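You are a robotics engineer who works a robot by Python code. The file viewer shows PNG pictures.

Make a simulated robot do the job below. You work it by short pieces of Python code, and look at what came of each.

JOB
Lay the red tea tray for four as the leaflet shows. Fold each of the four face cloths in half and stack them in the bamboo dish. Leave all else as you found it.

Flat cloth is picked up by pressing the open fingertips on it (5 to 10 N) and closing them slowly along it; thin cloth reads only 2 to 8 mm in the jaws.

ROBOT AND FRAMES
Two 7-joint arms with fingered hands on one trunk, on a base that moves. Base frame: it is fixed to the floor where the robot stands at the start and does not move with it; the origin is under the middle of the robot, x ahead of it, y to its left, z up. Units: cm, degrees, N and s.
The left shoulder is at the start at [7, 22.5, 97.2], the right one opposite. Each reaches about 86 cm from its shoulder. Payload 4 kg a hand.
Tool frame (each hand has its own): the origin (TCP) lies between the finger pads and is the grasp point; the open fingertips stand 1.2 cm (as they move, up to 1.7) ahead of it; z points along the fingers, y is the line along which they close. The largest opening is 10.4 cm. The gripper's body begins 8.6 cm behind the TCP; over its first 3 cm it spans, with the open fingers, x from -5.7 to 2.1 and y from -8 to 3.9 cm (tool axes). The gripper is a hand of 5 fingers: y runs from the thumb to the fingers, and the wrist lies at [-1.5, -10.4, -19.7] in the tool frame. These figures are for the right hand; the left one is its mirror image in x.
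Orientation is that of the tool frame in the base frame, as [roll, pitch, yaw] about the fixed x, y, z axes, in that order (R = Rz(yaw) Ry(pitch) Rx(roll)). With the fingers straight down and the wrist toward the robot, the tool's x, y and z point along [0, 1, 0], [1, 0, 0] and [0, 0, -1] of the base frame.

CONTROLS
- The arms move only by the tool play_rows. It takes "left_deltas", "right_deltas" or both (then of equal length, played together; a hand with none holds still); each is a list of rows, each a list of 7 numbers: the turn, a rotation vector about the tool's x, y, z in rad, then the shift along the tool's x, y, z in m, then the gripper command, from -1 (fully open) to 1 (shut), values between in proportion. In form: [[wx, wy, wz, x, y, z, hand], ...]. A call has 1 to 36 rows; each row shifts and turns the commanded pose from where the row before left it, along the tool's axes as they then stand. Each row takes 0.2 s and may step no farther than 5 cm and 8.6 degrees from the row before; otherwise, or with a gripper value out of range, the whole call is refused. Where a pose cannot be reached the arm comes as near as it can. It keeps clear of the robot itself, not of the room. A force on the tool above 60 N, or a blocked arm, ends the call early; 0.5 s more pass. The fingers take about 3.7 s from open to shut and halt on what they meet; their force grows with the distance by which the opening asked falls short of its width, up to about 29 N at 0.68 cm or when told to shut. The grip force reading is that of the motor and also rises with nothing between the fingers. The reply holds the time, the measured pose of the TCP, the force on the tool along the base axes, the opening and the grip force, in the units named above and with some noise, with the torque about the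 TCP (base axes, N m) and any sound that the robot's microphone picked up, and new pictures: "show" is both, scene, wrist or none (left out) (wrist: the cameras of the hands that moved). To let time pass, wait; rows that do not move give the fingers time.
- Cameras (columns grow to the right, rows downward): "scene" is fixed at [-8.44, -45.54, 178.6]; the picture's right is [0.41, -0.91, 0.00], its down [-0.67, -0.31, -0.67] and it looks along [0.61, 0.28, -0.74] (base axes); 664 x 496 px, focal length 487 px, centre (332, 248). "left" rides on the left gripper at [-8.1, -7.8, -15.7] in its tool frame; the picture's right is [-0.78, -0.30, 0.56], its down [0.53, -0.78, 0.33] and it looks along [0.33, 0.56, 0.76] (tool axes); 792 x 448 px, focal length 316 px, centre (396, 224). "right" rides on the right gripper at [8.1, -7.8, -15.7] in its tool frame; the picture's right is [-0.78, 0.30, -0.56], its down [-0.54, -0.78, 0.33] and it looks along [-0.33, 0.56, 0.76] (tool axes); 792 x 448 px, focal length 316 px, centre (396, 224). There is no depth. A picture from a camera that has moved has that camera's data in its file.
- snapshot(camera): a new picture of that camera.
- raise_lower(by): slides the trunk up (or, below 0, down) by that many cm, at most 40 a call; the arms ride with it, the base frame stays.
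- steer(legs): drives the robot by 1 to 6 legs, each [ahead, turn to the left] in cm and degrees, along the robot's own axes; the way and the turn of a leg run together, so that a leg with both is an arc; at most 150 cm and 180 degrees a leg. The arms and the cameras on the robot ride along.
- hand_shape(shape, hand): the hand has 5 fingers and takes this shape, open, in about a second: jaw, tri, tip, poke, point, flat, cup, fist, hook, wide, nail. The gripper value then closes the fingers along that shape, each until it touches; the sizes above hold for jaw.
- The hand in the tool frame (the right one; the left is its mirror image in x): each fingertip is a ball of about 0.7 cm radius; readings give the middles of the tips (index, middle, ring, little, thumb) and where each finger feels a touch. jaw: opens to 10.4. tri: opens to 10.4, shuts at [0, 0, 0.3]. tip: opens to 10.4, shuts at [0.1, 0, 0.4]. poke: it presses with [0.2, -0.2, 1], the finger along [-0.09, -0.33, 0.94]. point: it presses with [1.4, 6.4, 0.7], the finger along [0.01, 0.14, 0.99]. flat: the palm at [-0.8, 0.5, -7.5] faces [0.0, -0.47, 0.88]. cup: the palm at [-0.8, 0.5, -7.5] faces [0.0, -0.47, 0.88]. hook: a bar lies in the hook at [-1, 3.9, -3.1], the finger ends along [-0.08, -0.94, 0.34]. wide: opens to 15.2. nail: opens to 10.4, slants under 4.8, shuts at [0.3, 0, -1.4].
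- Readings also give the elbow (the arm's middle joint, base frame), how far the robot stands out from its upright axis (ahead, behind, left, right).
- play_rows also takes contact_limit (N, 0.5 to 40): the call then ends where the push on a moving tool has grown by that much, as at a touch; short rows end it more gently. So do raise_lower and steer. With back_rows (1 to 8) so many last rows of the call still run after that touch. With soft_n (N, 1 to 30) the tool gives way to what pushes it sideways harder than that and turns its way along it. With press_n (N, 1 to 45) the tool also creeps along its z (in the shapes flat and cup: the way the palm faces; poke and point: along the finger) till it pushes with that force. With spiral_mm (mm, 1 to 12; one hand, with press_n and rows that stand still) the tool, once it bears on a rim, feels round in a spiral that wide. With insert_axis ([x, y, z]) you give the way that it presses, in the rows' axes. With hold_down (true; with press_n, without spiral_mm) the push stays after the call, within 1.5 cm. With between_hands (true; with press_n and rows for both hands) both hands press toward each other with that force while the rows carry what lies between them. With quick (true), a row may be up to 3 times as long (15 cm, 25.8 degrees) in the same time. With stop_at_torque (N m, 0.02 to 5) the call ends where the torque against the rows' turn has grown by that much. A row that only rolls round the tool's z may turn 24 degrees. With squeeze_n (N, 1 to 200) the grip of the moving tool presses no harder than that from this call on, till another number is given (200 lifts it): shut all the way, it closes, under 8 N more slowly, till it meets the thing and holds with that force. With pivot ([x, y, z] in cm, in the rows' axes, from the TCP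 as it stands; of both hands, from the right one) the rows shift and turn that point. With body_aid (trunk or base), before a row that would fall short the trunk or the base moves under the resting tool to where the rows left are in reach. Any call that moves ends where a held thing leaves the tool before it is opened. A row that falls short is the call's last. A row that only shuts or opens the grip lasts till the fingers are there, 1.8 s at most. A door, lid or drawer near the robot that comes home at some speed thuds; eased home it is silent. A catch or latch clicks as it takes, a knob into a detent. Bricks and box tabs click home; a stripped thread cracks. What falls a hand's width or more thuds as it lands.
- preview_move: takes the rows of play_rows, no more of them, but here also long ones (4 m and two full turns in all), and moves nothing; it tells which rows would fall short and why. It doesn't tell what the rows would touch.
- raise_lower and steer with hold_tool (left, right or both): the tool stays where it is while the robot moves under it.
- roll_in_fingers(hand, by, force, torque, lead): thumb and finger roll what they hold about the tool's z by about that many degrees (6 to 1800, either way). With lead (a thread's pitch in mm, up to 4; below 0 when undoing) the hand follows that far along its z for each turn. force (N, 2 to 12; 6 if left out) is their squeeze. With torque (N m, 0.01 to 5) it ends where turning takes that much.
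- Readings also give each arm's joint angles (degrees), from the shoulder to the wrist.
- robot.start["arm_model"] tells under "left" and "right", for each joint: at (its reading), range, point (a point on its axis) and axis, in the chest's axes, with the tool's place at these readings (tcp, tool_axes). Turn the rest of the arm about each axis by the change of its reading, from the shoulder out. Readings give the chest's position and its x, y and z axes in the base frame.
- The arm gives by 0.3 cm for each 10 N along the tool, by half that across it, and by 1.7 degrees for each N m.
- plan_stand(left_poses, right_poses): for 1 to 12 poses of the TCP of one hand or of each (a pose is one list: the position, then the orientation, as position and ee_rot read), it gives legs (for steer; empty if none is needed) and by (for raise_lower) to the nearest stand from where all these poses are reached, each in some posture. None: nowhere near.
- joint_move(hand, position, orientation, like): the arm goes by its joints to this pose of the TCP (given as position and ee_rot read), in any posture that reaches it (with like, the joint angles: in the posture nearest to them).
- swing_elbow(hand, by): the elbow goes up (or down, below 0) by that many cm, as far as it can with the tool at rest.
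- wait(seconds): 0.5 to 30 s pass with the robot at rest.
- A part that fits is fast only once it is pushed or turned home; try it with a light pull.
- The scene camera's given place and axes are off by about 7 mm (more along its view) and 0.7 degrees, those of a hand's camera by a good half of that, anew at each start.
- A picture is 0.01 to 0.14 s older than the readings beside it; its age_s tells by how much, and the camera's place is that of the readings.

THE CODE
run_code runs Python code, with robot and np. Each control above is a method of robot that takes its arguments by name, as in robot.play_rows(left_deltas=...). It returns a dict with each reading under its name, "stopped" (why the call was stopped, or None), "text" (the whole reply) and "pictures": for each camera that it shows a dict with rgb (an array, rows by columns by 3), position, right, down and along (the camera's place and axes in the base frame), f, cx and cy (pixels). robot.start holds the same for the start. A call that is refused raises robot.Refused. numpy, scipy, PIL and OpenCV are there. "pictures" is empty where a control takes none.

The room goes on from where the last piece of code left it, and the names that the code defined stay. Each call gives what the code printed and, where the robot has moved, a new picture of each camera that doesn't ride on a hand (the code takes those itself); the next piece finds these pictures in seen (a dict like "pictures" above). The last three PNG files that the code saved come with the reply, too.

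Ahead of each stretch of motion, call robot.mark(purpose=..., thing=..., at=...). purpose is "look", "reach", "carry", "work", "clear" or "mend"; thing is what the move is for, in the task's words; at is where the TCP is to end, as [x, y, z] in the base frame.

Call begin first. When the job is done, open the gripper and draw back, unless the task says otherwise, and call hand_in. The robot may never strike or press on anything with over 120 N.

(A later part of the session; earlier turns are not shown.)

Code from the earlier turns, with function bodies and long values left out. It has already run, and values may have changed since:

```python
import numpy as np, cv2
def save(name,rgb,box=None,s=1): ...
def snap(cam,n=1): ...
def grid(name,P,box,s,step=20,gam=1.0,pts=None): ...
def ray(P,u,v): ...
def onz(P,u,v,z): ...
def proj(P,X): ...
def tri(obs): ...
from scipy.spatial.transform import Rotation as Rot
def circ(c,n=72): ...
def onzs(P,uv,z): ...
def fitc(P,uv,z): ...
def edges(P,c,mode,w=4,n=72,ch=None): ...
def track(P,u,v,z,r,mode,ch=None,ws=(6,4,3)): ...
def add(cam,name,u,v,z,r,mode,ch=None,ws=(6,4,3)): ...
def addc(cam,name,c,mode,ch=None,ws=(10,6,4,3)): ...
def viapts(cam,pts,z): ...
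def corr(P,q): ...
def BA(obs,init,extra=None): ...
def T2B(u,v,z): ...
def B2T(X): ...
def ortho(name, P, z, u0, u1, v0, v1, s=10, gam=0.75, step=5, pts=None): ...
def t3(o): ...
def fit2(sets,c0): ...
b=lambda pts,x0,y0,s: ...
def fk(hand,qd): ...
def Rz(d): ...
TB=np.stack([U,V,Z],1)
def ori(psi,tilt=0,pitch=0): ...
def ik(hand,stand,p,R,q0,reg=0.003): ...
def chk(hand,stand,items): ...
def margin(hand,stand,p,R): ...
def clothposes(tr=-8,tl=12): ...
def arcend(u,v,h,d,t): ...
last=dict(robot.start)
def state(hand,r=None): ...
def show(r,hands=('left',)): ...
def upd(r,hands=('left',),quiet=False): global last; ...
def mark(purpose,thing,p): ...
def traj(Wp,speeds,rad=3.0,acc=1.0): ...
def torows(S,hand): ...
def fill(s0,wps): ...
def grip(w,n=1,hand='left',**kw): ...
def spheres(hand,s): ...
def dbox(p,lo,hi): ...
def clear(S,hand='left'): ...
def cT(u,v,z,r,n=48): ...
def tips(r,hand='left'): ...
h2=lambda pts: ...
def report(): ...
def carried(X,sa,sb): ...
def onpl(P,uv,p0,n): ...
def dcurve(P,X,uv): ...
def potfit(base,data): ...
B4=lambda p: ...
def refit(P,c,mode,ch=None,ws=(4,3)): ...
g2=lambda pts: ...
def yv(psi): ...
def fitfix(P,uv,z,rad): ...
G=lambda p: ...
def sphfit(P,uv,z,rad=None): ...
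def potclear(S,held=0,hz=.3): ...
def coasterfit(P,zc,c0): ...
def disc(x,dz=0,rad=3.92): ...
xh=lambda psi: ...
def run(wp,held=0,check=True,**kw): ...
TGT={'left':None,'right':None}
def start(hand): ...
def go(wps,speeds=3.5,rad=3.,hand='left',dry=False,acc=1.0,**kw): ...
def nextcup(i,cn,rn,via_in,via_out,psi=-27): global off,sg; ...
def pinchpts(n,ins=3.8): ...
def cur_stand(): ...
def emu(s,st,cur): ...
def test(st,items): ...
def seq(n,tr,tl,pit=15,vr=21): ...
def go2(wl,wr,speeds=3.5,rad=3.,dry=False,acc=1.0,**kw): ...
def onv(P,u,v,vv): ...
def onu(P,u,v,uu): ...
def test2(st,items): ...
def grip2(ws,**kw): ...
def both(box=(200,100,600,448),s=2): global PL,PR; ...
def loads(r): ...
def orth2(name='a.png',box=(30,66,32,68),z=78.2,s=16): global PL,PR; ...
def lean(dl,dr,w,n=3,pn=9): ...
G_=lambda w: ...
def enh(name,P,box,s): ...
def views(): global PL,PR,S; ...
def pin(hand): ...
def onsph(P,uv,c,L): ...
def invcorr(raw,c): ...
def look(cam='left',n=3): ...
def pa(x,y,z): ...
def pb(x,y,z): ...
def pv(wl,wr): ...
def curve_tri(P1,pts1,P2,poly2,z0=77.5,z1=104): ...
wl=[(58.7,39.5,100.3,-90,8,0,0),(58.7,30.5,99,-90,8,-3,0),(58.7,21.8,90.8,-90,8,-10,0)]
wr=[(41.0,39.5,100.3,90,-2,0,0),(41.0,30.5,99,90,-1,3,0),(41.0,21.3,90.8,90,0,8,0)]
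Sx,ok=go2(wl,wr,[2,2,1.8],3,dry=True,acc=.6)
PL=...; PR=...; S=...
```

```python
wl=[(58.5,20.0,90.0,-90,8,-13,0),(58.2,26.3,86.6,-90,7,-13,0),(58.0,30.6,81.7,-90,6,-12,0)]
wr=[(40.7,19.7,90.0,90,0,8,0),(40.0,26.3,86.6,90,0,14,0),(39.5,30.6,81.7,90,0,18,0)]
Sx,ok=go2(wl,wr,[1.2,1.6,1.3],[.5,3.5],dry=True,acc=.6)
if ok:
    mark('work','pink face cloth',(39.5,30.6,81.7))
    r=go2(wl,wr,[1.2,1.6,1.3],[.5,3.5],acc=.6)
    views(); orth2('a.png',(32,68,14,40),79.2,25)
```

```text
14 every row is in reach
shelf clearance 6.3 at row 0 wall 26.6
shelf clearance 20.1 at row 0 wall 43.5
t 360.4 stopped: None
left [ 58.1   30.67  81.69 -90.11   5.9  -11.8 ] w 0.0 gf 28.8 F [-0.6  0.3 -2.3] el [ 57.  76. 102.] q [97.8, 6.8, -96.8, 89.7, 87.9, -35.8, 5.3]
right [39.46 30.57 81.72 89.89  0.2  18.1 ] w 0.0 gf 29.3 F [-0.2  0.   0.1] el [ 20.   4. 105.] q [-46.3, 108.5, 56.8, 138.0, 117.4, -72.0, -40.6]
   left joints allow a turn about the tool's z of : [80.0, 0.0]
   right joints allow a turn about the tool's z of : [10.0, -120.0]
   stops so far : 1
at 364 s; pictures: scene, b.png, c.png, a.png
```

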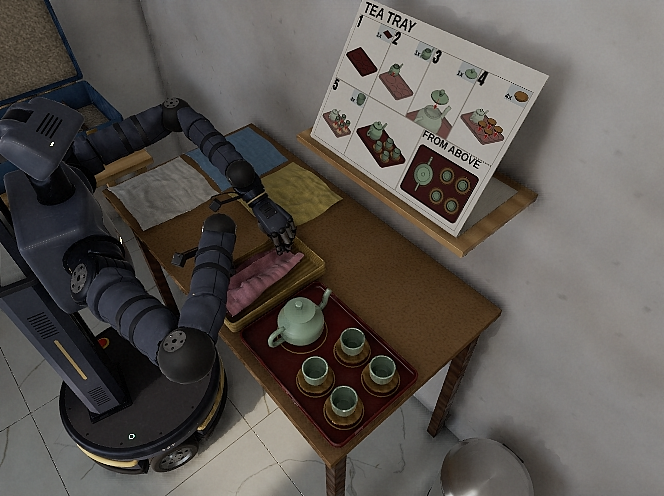

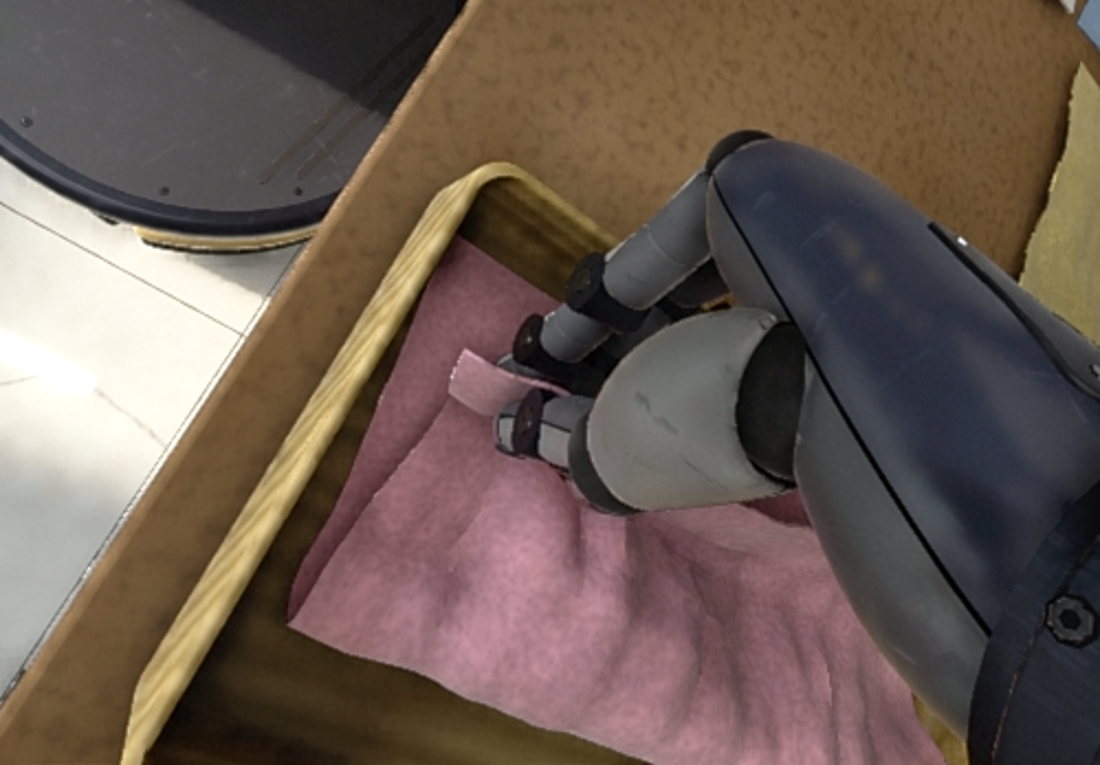

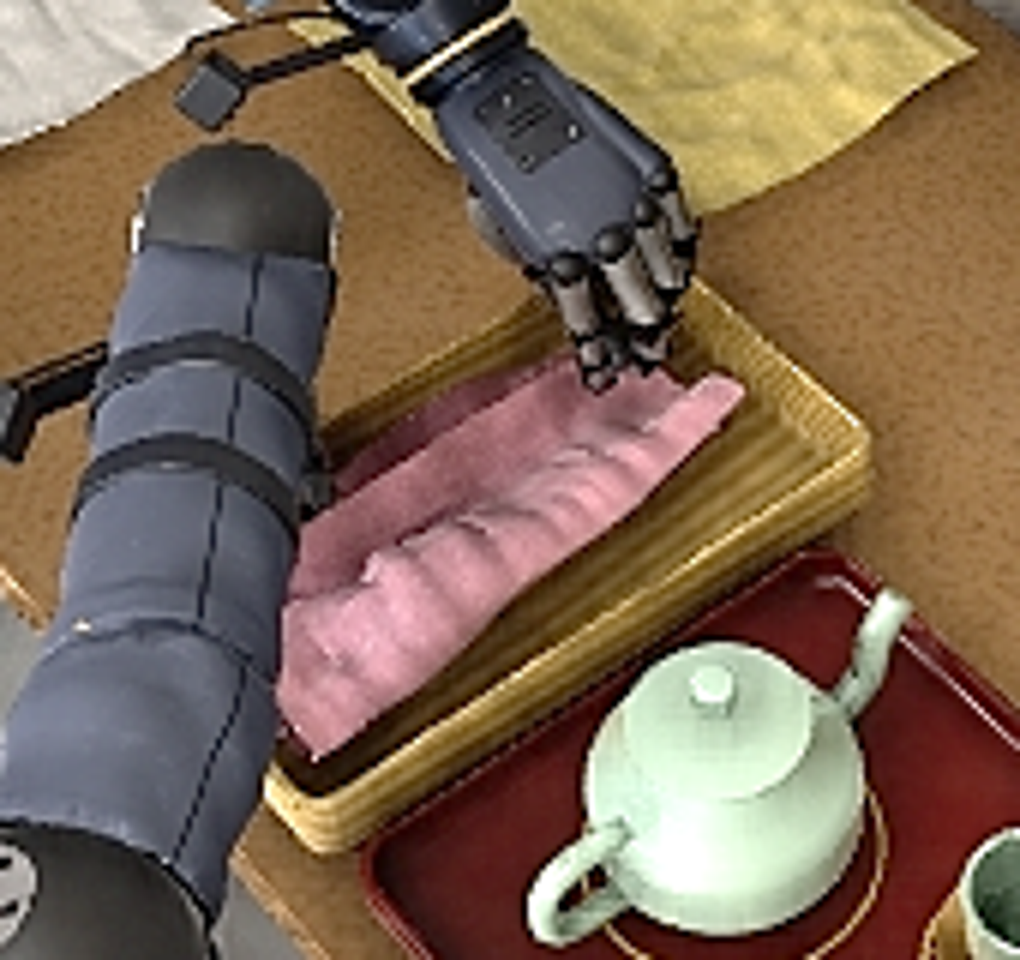

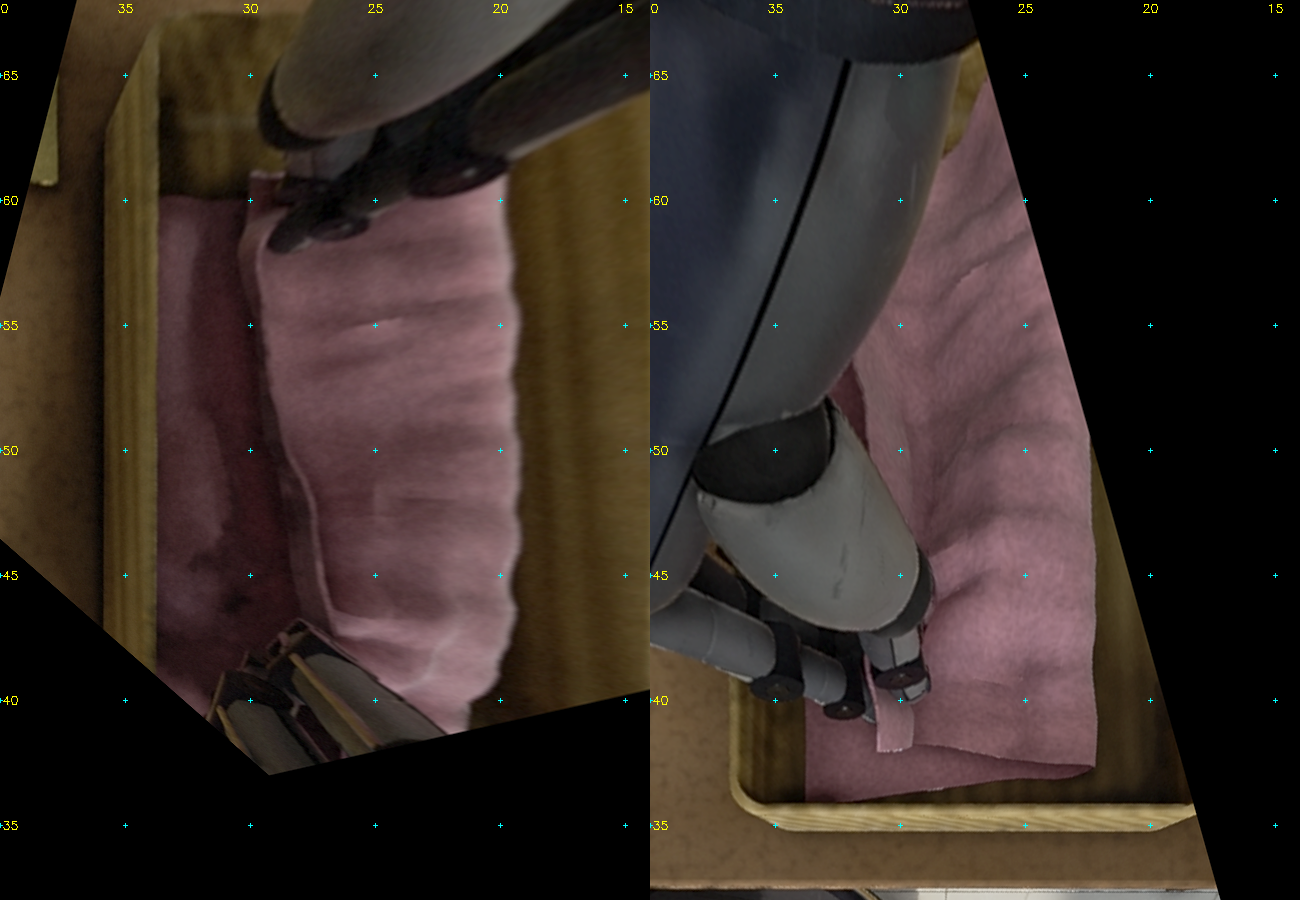

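```python
wl=[(58.0,31.6,81.8,-90,6,-9,0)]
wr=[(39.3,31.5,81.9,90,0,11,0)]
mark('clear','pink face cloth',(39.5,34,88))
r=go2(wl,wr,[.8],1)
r=grip2([2.2])
wl=[(58.0,33.6,84.2,-90,6,-7,3.0),(58.0,35,88,-90,6,-4,4.5)]
wr=[(39.3,33.3,84.2,90,0,8,3.0),(40,33.5,88,90,0,3,4.5)]
r=go2(wl,wr,[1.2,1.8],1.5)
views(); orth2('a.png',(32,68,14,40),79.2,25)
```

```text
t 365.7 stopped: None
left [ 58.01  31.67  81.79 -89.81   6.2   -9.3 ] w 0.0 gf 28.9 F [-0.1 -0.2 -3. ] el [ 57.  76. 103.] q [99.1, 7.1, -97.1, 90.6, 88.5, -38.3, 6.0]
right [39.28 31.52 81.97 89.89  0.1  10.9 ] w 0.0 gf 28.9 F [ 0.2 -0.5 -1. ] el [ 19.   3. 104.] q [-47.0, 104.6, 56.9, 137.2, 121.5, -69.8, -45.2]
   left joints allow a turn about the tool's z of : [80.0, -110.0]
   right joints allow a turn about the tool's z of : [20.0, -140.0]
   stops so far : 1
t 367.1 stopped: None
left [ 58.    31.65  81.76 -89.81   6.1   -9.2 ] w 2.09 gf 0.0 F [-0.  -0.1 -3.2] el [ 57.  76. 102.] q [99.1, 7.1, -97.1, 90.6, 88.5, -38.3, 6.0]
right [39.29 31.48 81.99 89.89  0.1  10.9 ] w 2.51 gf 0.0 F [ 0.3 -1.2 -0.3] el [ 19.   3. 104.] q [-47.0, 104.5, 56.9, 137.2, 121.5, -69.8, -45.2]
   left_mean force : [-0.15, -0.09, -3.17]
   right_mean force : [-0.11, -0.94, -0.66]
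   right_touch : [None, [-1.24, 4.35, -0.74], None, None, None]
   left joints allow a turn about the tool's z of : [80.0, -110.0]
   right joints allow a turn about the tool's z of : [20.0, -140.0]
   stops so far : 1
t 369.1 stopped: None
left [ 57.96  34.98  88.03 -90.01   6.1   -3.8 ] w 4.23 gf 0.2 F [-0.2  0.  -2.2] el [ 56.  78. 107.] q [106.1, 9.8, -92.6, 91.4, 98.4, -49.2, 2.2]
right [39.99 33.54 88.04 89.89 -0.2   3.2 ] w 4.35 gf 0.1 F [-0.3 -1.  -0.3] el [ 19.   3. 105.] q [-42.3, 105.7, 61.6, 132.7, 134.9, -71.1, -47.2]
   left joints allow a turn about the tool's z of : [90.0, -110.0]
   right joints allow a turn about the tool's z of : [30.0, -160.0]
   stops so far : 1
at 369 s; pictures: scene, b.png, c.png, a.png
```

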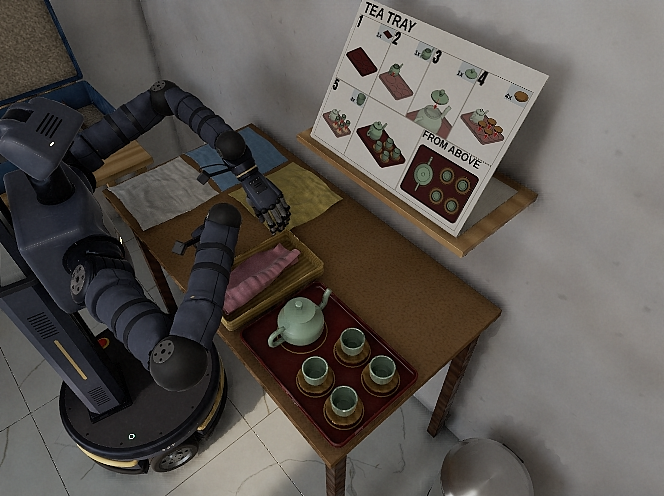

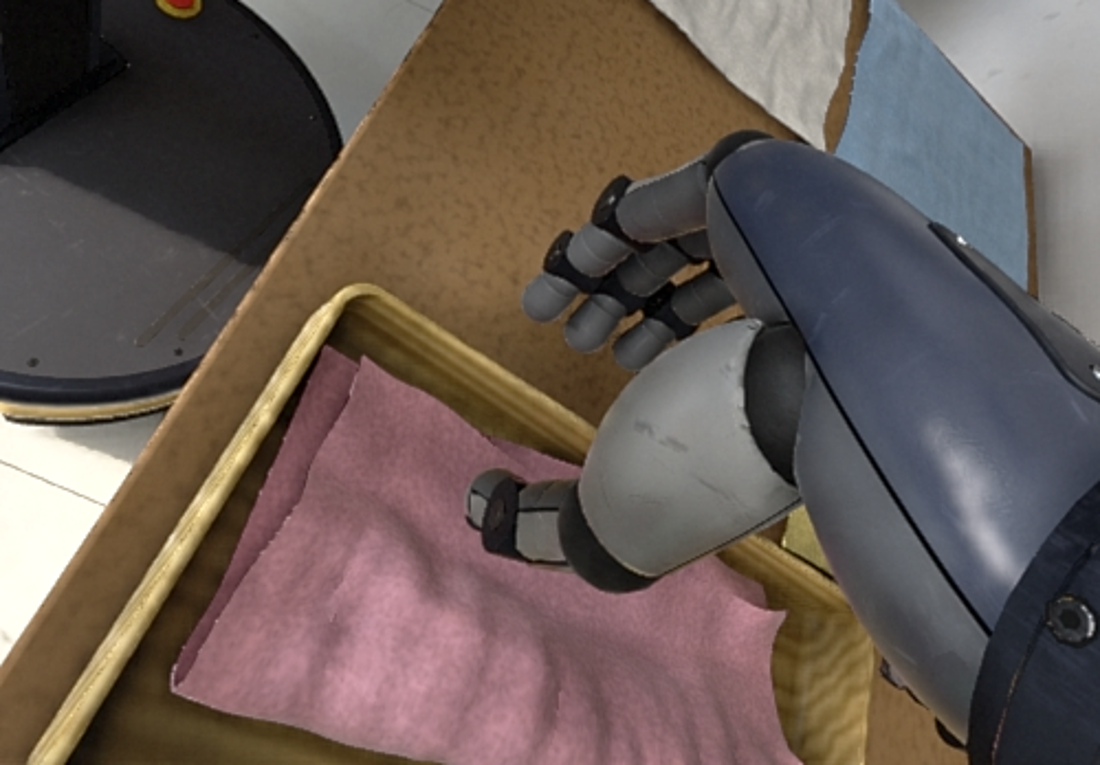

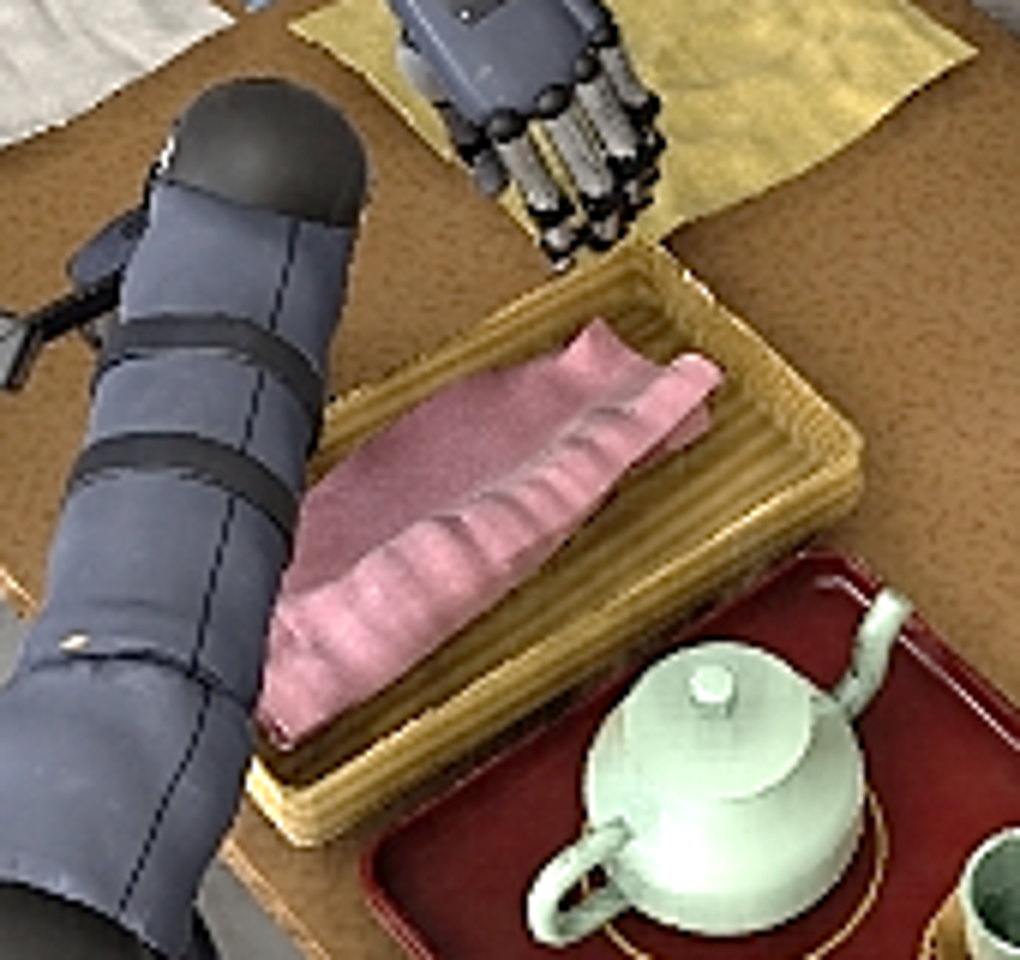

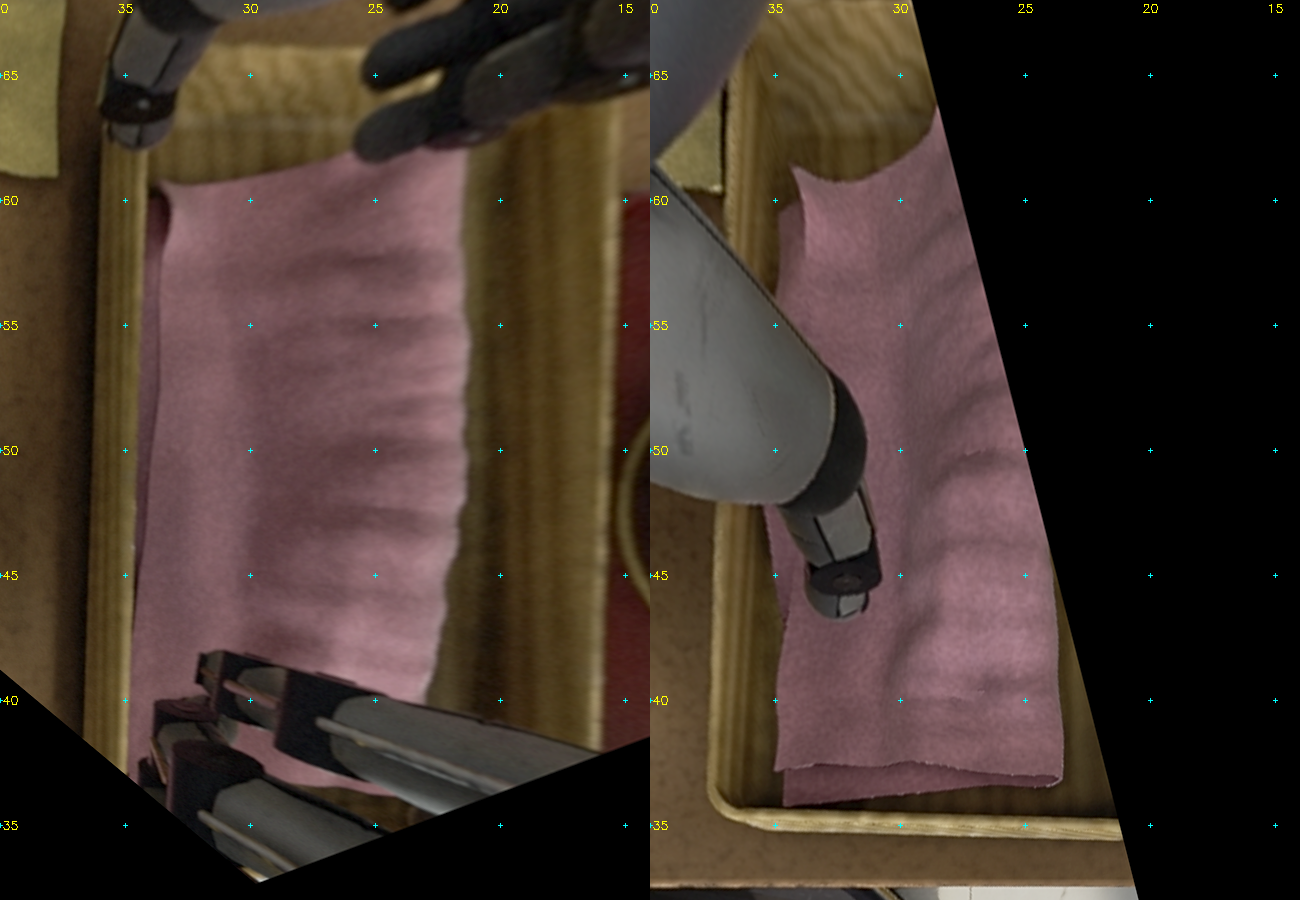

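```python
print('roll',t3([(S,180+690/6,190+355/6),(PL,*np.ravel(proj(PL,T2B(61.3,22.3,79.2)))[:2])]))
st=cur_stand(); q0=np.array(last['right_joint angles'])
def fkT(hand,qd,st):
    a,Rm,pts=fk(hand,qd); W=lambda x: Rz(st[2])@x+[st[0],st[1],st[3]]
    return W(a),Rz(st[2])@Rm,W(pts[3]),W(pts[5])
for tgt in [(37.4,69.15,86),(40,50,90)]:
  for like in ([80,10,-70,120,85,-70,0],[100,30,-90,125,100,-55,0],[120,40,-100,130,110,-45,-10]):
    qt,e,el,w_=ik('right',st,tgt,ori(90,0,0),np.array(like,float))
    print(tgt,qt.round(),round(e,2),el.round())
    print('   ',[fkT('right',q0+(qt-q0)*t,st)[0].round().astype(int).tolist() for t in np.linspace(0,1,9)])
```

```text
roll (array([59.5, 26.3, 83.6]), [array([-1.4,  1.6]), array([-6. ,  2.4])])
(37.4, 69.15, 86) [ 85.   1. -71. 125.  83. -74.  24.] 0.0 [49. 31. 96.]
    [[40, 34, 88], [41, 29, 87], [42, 29, 86], [45, 32, 85], [47, 38, 85], [48, 47, 87], [46, 56, 90], [42, 64, 90], [37, 69, 86]]
(37.4, 69.15, 86) [107.   5. -85. 125.  93. -51.  25.] 0.0 [ 47.  29. 107.]
    [[40, 34, 88], [42, 30, 88], [44, 30, 88], [47, 34, 89], [49, 41, 92], [49, 50, 95], [45, 60, 96], [40, 67, 93], [37, 69, 86]]
(37.4, 69.15, 86) [125.   5. -97. 125. 105. -33.  21.] 0.0 [ 43.  30. 116.]
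    [[40, 34, 88], [42, 31, 89], [45, 31, 91], [48, 36, 93], [49, 44, 97], [47, 54, 101], [42, 63, 101], [37, 69, 95], [37, 69, 86]]
(40, 50, 90) [ 82.  38. -53. 135. 110. -80.   0.] 0.0 [40. 12. 95.]
    [[40, 34, 88], [40, 31, 88], [40, 30, 88], [40, 31, 88], [41, 34, 88], [42, 38, 89], [42, 42, 90], [41, 47, 90], [40, 50, 90]]
(40, 50, 90) [104.  46. -77. 135. 119. -62.  -8.] 0.0 [ 36.  10. 104.]
    [[40, 34, 88], [40, 31, 89], [41, 31, 89], [42, 33, 89], [42, 36, 90], [43, 40, 91], [42, 45, 92], [41, 48, 92], [40, 50, 90]]
(40, 50, 90) [120.  47. -93. 135. 127. -53. -16.] 0.0 [ 33.  10. 109.]
    [[40, 34, 88], [40, 32, 89], [41, 32, 89], [42, 34, 90], [43, 38, 92], [43, 42, 93], [42, 47, 93], [40, 50, 92], [40, 50, 90]]
at 369 s; pictures: none, as the robot has not moved
```

```python
for nm,(x,y) in dict(top=(690,355),right=(722,378),skirt=(708,425),corner=(598,318)).items():
    print(nm,[B2T(onz(S,180+x/6-.4,190+y/6-.4,z)).round(1).tolist() for z in (79,80,81,82,83)])
ortho('a.png',S,81.5,30,68,12,42,25); ortho('b.png',PL,81.5,30,68,12,42,25); ortho('c.png',PR,81.5,30,68,12,42,25)
```

```text
top [[62.5, 30.1, 79.0], [62.0, 29.4, 80.0], [61.5, 28.6, 81.0], [61.0, 27.9, 82.0], [60.5, 27.1, 83.0]]
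right [[62.8, 28.1, 79.0], [62.2, 27.3, 80.0], [61.7, 26.6, 81.0], [61.2, 25.9, 82.0], [60.7, 25.1, 83.0]]
skirt [[60.5, 26.3, 79.0], [60.0, 25.5, 80.0], [59.5, 24.8, 81.0], [59.0, 24.1, 82.0], [58.5, 23.4, 83.0]]
corner [[60.7, 34.8, 79.0], [60.2, 34.0, 80.0], [59.7, 33.2, 81.0], [59.2, 32.4, 82.0], [58.7, 31.6, 83.0]]
at 369 s; pictures: a.png, b.png, c.png
```

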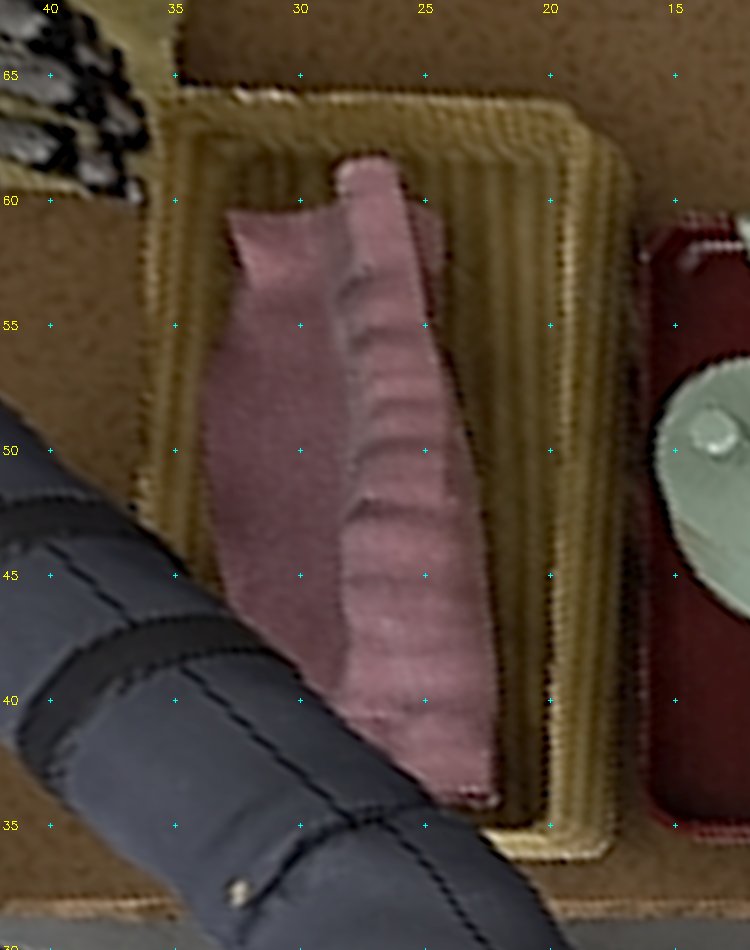

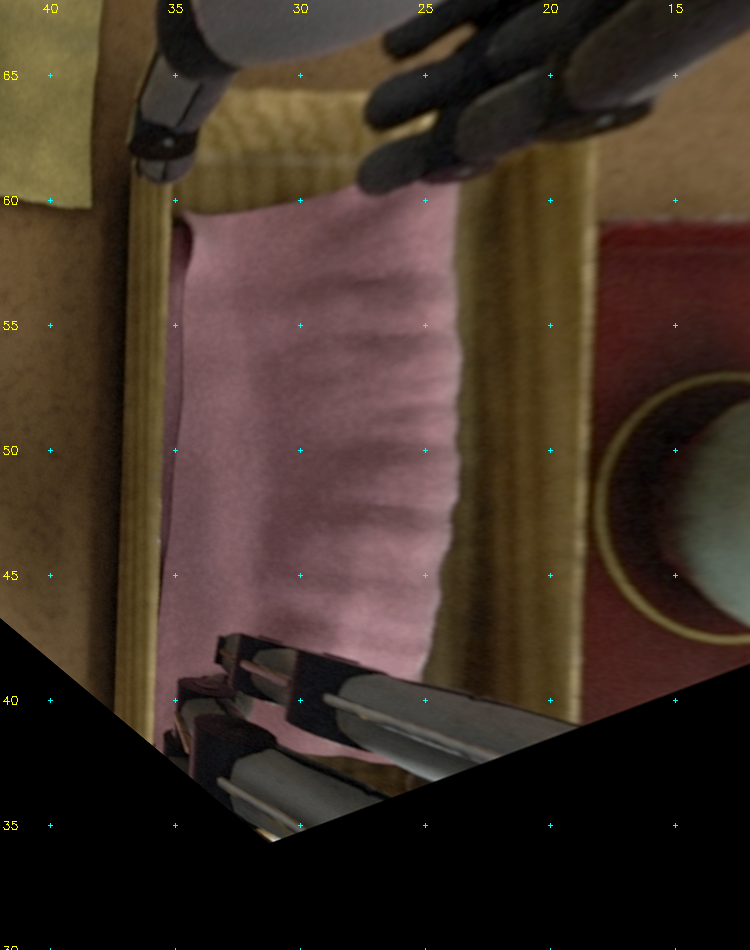

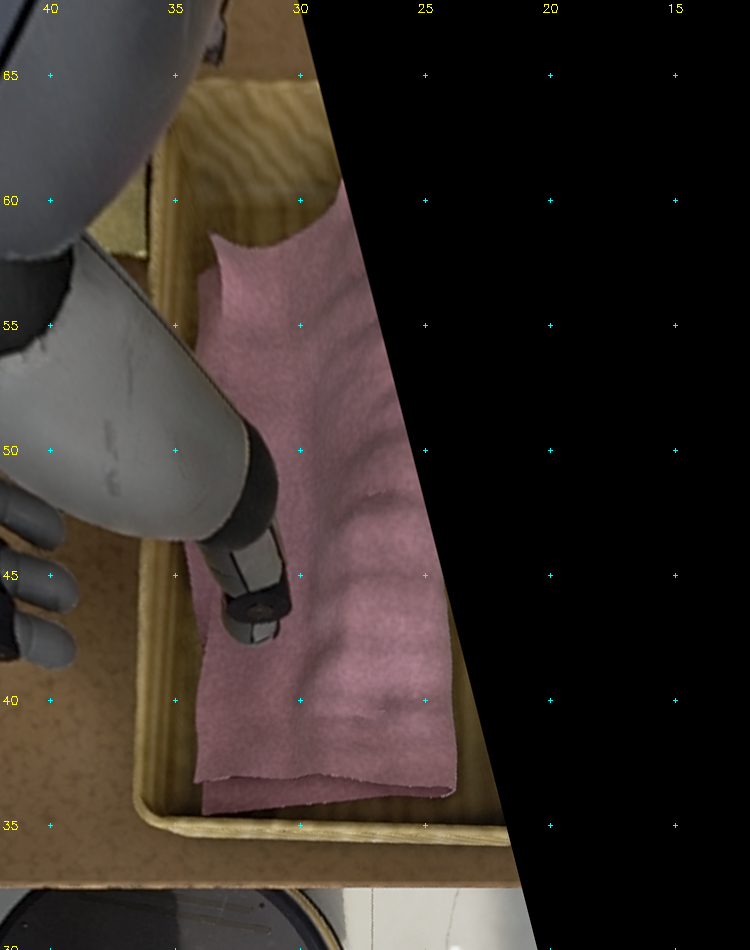

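```python
wl=[(56.5,30.2,85.5,-90,1,-1,4.5),(56.5,28.3,80.25,-90,1,-1,4.5)]
wr=[(38.5,36,89,90,0,0,5.5),(37.8,39,89.5,90,0,0,6.5)]
Sx,ok=go2(wl,wr,[1.8,1.2],1.5,dry=True)
if ok:
    mark('work','pink face cloth',(56.5,28.3,80.25))
    r=go2(wl,wr,[1.8,1.2],1.5)
    r=grip(4.5,3,'left',press_n=6); TGT['left']=None
    PL=look('left',3); S=look('scene',4)
    enh('a.png',PL,(250,0,792,448),2.0); enh('c.png',S,(180,190,350,350),6)
```

```text
10 every row is in reach
shelf clearance 11.0 at row 5 wall 27.1
shelf clearance 21.5 at row 0 wall 44.5
t 371.6 stopped: None
left [ 56.56  28.32  80.27 -89.91   1.1   -0.9 ] w 4.26 gf 0.1 F [-0.1 -1.2 -1.1] el [ 56.  70. 101.] q [96.7, -3.4, -94.2, 77.2, 95.8, -49.1, 1.1]
right [37.81 39.   89.5  89.89  0.    0.  ] w 6.49 gf 0.1 F [-0.5 -0.4 -0.4] el [ 20.   4. 107.] q [-40.0, 110.6, 63.9, 138.3, 139.5, -62.5, -40.1]
   left joints allow a turn about the tool's z of : [50.0, -70.0]
   right joints allow a turn about the tool's z of : [10.0, -110.0]
   stops so far : 1
t 372.4 stopped: None
left [ 56.52  28.29  79.87 -89.91   1.2   -1.  ] w 4.3 gf 0.1 F [-0.4  0.1  6.6] el [ 56.  70. 101.] q [96.3, -3.6, -94.5, 77.1, 95.3, -48.8, 1.2]
   left_mean force : [-0.28, -0.31, 1.8]
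   right_mean force : [-0.7, -0.2, -0.45]
   left joints allow a turn about the tool's z of : [50.0, -70.0]
   stops so far : 1
at 372 s; pictures: scene, a.png, c.png
```

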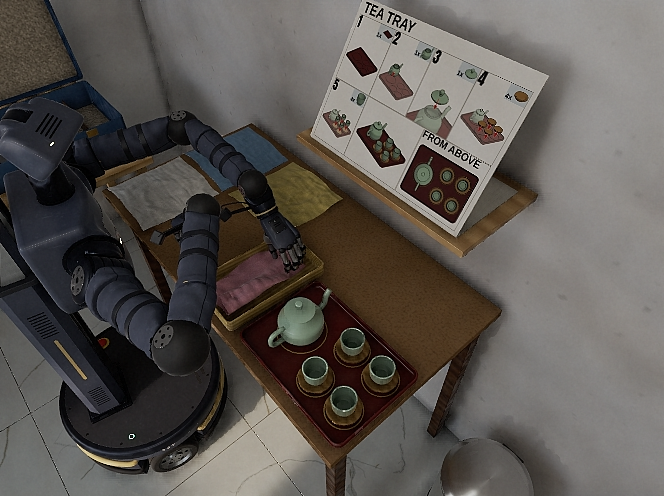

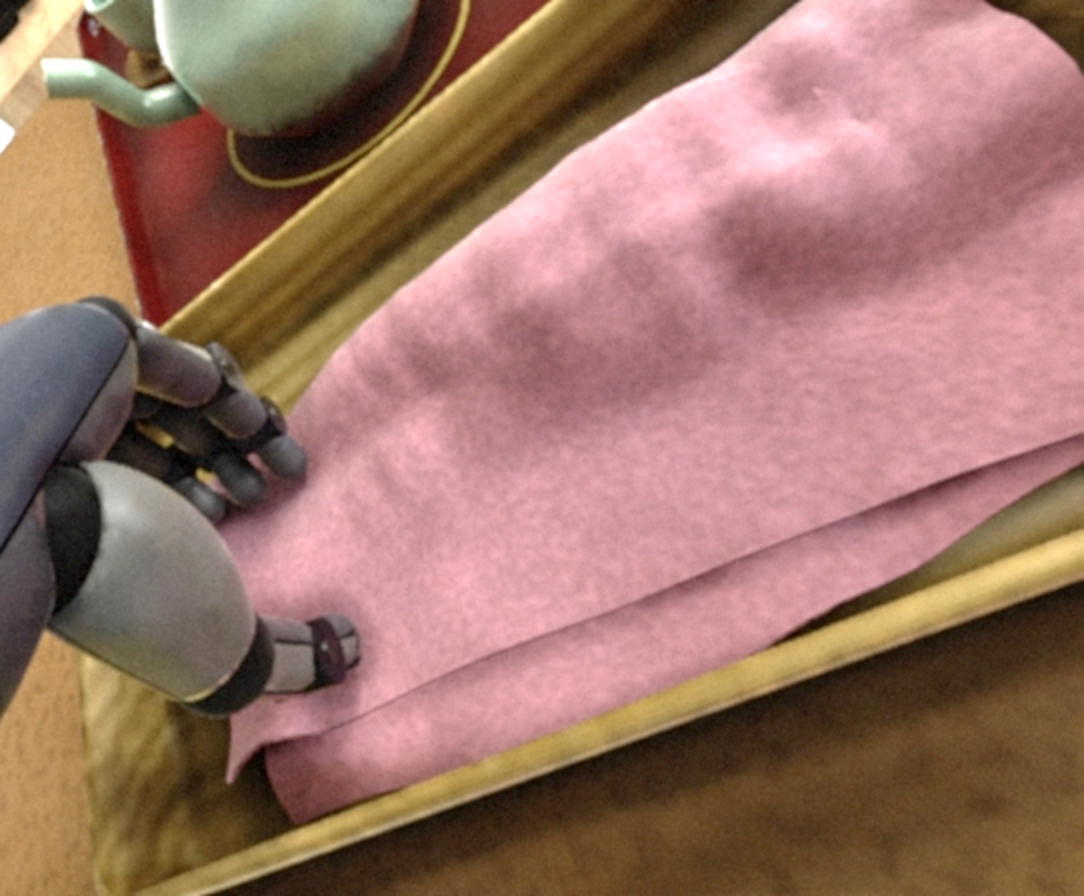

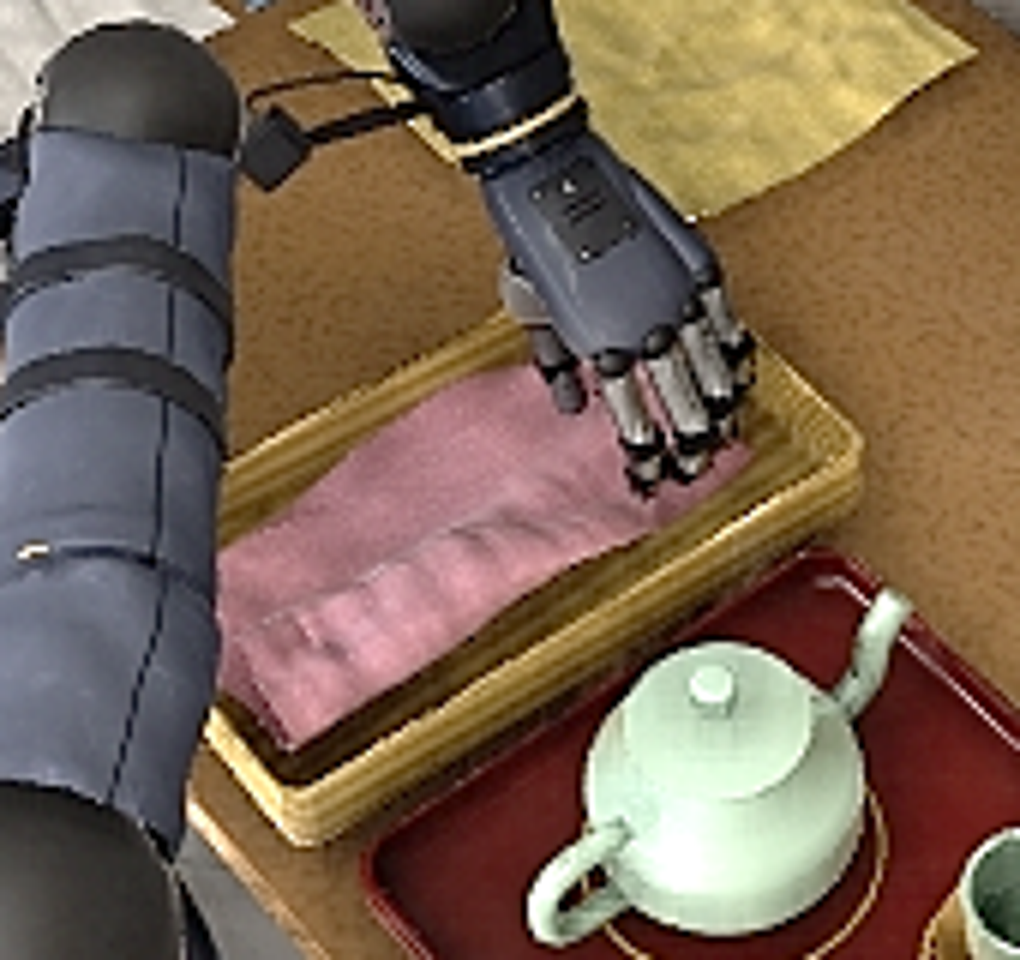

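```python
for z in (79,79.6,80.3): print(z,'top corner',pa(230,783,z),'top edge',pa(400,700,z),pa(700,573,z),pa(1080,437,z),'| bottom corner',pa(295,823,z),pa(780,643,z),pa(1080,468,z))
ortho('a.png',PL,79.1,32,66,16,40,28)
```

```text
79 top corner [61.5 33.3 79. ] top edge [55.5 33.3 79. ] [47.9 33.7 79. ] [41.6 34.4 79. ] | bottom corner [59.6 35.  79. ] [47.5 35.5 79. ] [42.  34.8 79. ]
79.6 top corner [61.  33.5 79.6] top edge [55.2 33.5 79.6] [47.9 33.8 79.6] [41.9 34.5 79.6] | bottom corner [59.2 35.  79.6] [47.5 35.5 79.6] [42.2 34.9 79.6]
80.3 top corner [60.4 33.6 80.3] top edge [54.9 33.6 80.3] [47.9 34.  80.3] [42.2 34.6 80.3] | bottom corner [58.7 35.1 80.3] [47.5 35.6 80.3] [42.5 35.  80.3]
at 372 s; pictures: a.png
```

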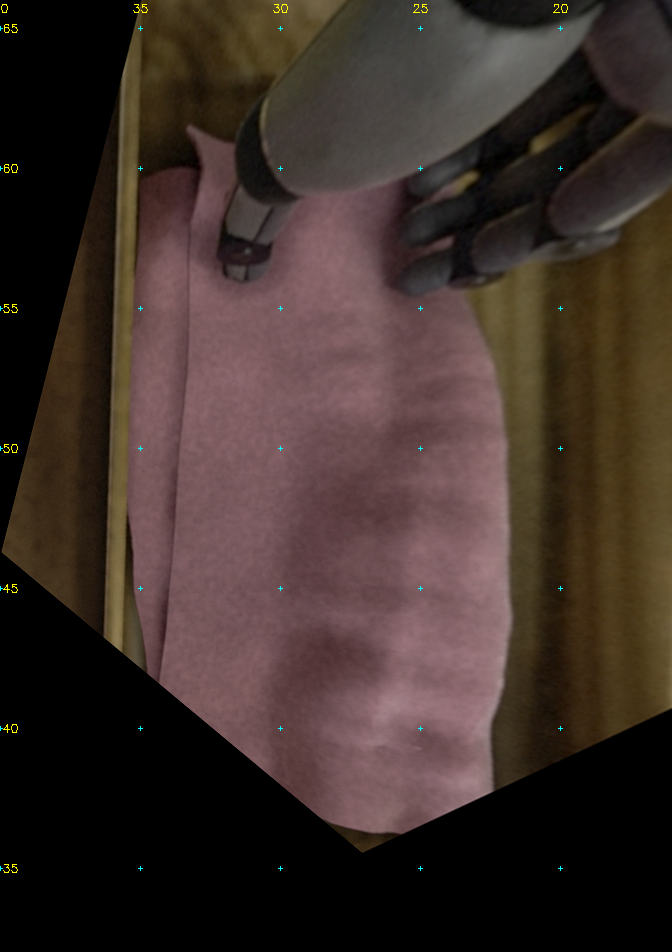

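```python
wl=[(56.5,28.5,86.5,-90,1,-1,4.5),(56.7,50,88,-90,2,-1,7),(56.7,69.15,85.5,-90,3,-1,7)]
go(wl,[2,4,3.5],[2.5,6],hand='left',dry=True)
mark('reach','white face cloth',(56.7,69.15,85.5))
r=go(wl,[2,4,3.5],[2.5,6],hand='left')
S=look('scene',5); enh('c.png',S,(180,190,350,350),6)
def pose(s):
    return [float(x) for x in T2B(*s[:3])],[float(x) for x in Rot.from_matrix(TB@ori(*s[3:6])).as_euler('xyz',degrees=True)]
p_,o_=pose((37.4,69.15,85.5,90,0,-1))
mark('reach','white face cloth',(37.4,69.15,85.5))
try:
    r=robot.joint_move(hand='right',position=p_,orientation=o_,like=[103,4,-82,125,91,-55,25]); TGT['right']=None; upd(r,('left','right'))
except robot.Refused as e: print('refused',e)
PL=look('left',4); PR=look('right',4); orth2('a.png',(30,66,58,94),78.3,18)
```

```text
18 every row is in reach
left fingertips at the last pose, as now bent (base frame): [[78.6, 36.9, 84.8], [80.1, 36.1, 84.9], [81.5, 35.5, 85.3], [82.9, 34.7, 86.6], [81.6, 42.1, 84.8]]
t 376.3 stopped: None
left [ 56.68  69.21  85.13 -90.01   2.7   -0.9 ] w 7.06 gf 0.0 F [-0.1 -1.  -0.3] el [ 43. 107. 100.] q [97.6, 69.4, -84.1, 124.6, 113.2, -63.5, -26.5]
   left joints allow a turn about the tool's z of : [170.0, -60.0]
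   stops so far : 1
t 379.7 stopped: stopped (right hand): the arm was blocked (forearm on something outside); the commanded pose is now the measured one
left [ 56.54  69.09  85.25 -90.11   2.9   -0.8 ] w 7.06 gf 0.0 F [ 0.5 -0.1 -1.1] el [ 43. 107. 100.] q [98.1, 69.3, -84.6, 124.5, 113.2, -63.4, -26.5]
right [ 47.94  46.43  93.66  68.39  18.7  -37.1 ] w 6.49 gf 0.1 F [-0.9  0.5  0.6] el [28.  9. 83.] q [42.8, 49.4, -21.8, 130.9, 109.8, -58.4, -1.1]
   the right forearm leant on something, up to 37 N : 
   stops so far : 2
   stopped (right hand) : the arm was blocked (forearm on something outside); the commanded pose is now the measured one
at 380 s; pictures: scene, c.png, a.png
```

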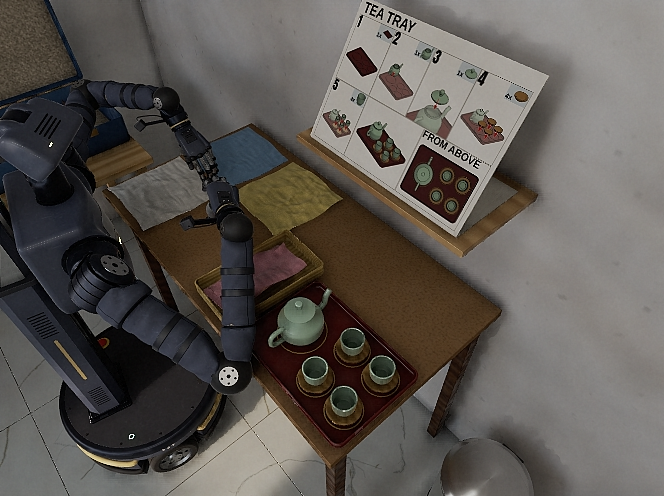

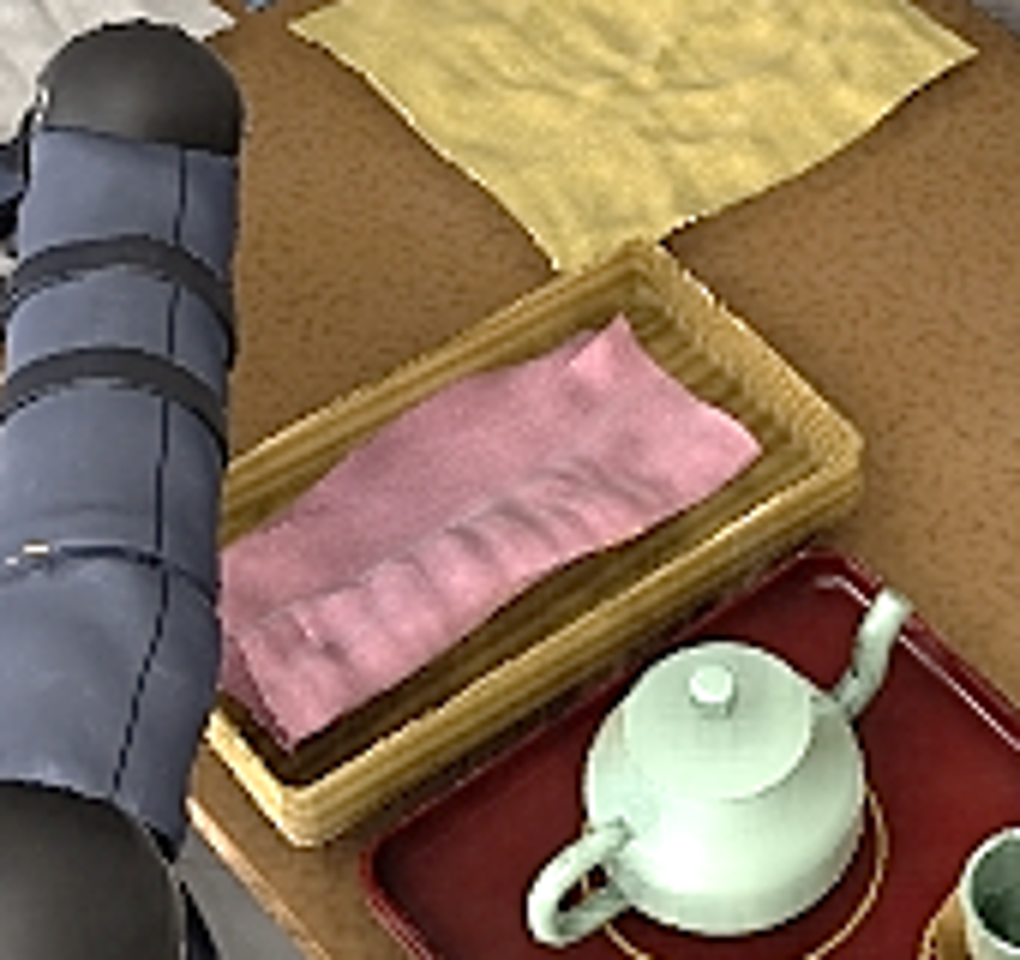

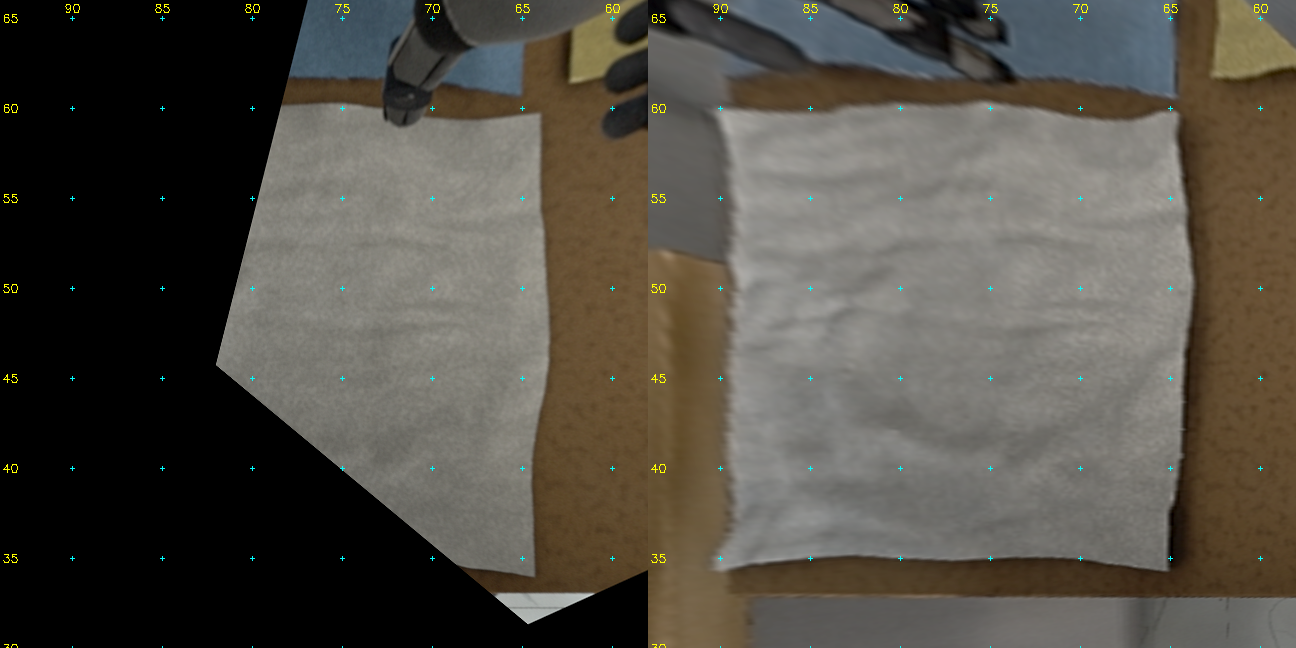

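```python
print(last['text'])
Sprev=S; S=look('scene',8)
from PIL import Image
box=(205,265,435,460)
a=Image.fromarray(Sprev['rgb']).crop(box).resize((920,780),Image.LANCZOS); b2=Image.fromarray(S['rgb']).crop(box).resize((920,780),Image.LANCZOS)
W=Image.new('RGB',(1840,780)); W.paste(a,(0,0)); W.paste(b2,(920,0)); W=W.point(lambda x:int(255*(x/255)**.6)); W.save('a.png')
d=np.abs(Sprev['rgb'].astype(float)-S['rgb']).sum(2); Image.fromarray(np.clip(d*3,0,255).astype(np.uint8)).crop(box).resize((920,780)).save('b.png')
```

```text
time: 379.7
left_position: [80.16, 39.3, 85.25]
left_ee_rot: [179.2, -2.9, -24.7]
left_force: [0.4, -0.3, -1.1]
left_wrist_torque: [-0.11, 0.48, 0.06]
left_width: 7.06
left_grasp_force: 0.0
left_shape: jaw
left_fingertips: [[-0.61, 4.2, 0.43], [1.12, 4.24, 0.4], [2.65, 4.24, 0.05], [4.15, 4.14, -1.28], [-0.02, -4.25, 0.33]]
left_joint angles: [98.1, 69.3, -84.6, 124.5, 113.2, -63.4, -26.5]
left_elbow: [84.0, 79.4, 99.6]
right_position: [62.91, 22.27, 93.66]
right_ee_rot: [142.9, -18.7, 133.8]
right_force: [-0.6, 0.8, 0.6]
right_wrist_torque: [-0.26, -0.03, -0.08]
right_width: 6.49
right_grasp_force: 0.1
right_shape: jaw
right_fingertips: [[0.62, 3.89, 0.42], [-1.09, 3.97, 0.45], [-2.77, 4.0, -0.05], [-4.36, 4.2, -1.23], [0.04, -4.08, 0.3]]
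right_joint angles: [42.8, 49.4, -21.8, 130.9, 109.8, -58.4, -1.1]
right_elbow: [29.1, -3.9, 82.6]
the right forearm leant on something, up to 37 N
trunk travel left (down, up): [-47.1, 46.9]
robot x, y, heading: [36.65, 48.08, -35.4]
stands out: [46.0, 27.0, 59.0, 55.0]
chest position: [36.87, 48.06, 97.55]
chest axes: [[0.8181, -0.5751, 0.0019], [0.5751, 0.8181, 0.0007], [-0.002, 0.0005, 1.0]]
stops so far: 2
stopped (right hand): the arm was blocked (forearm on something outside); the commanded pose is now the measured one
at 380 s; pictures: a.png, b.png
```

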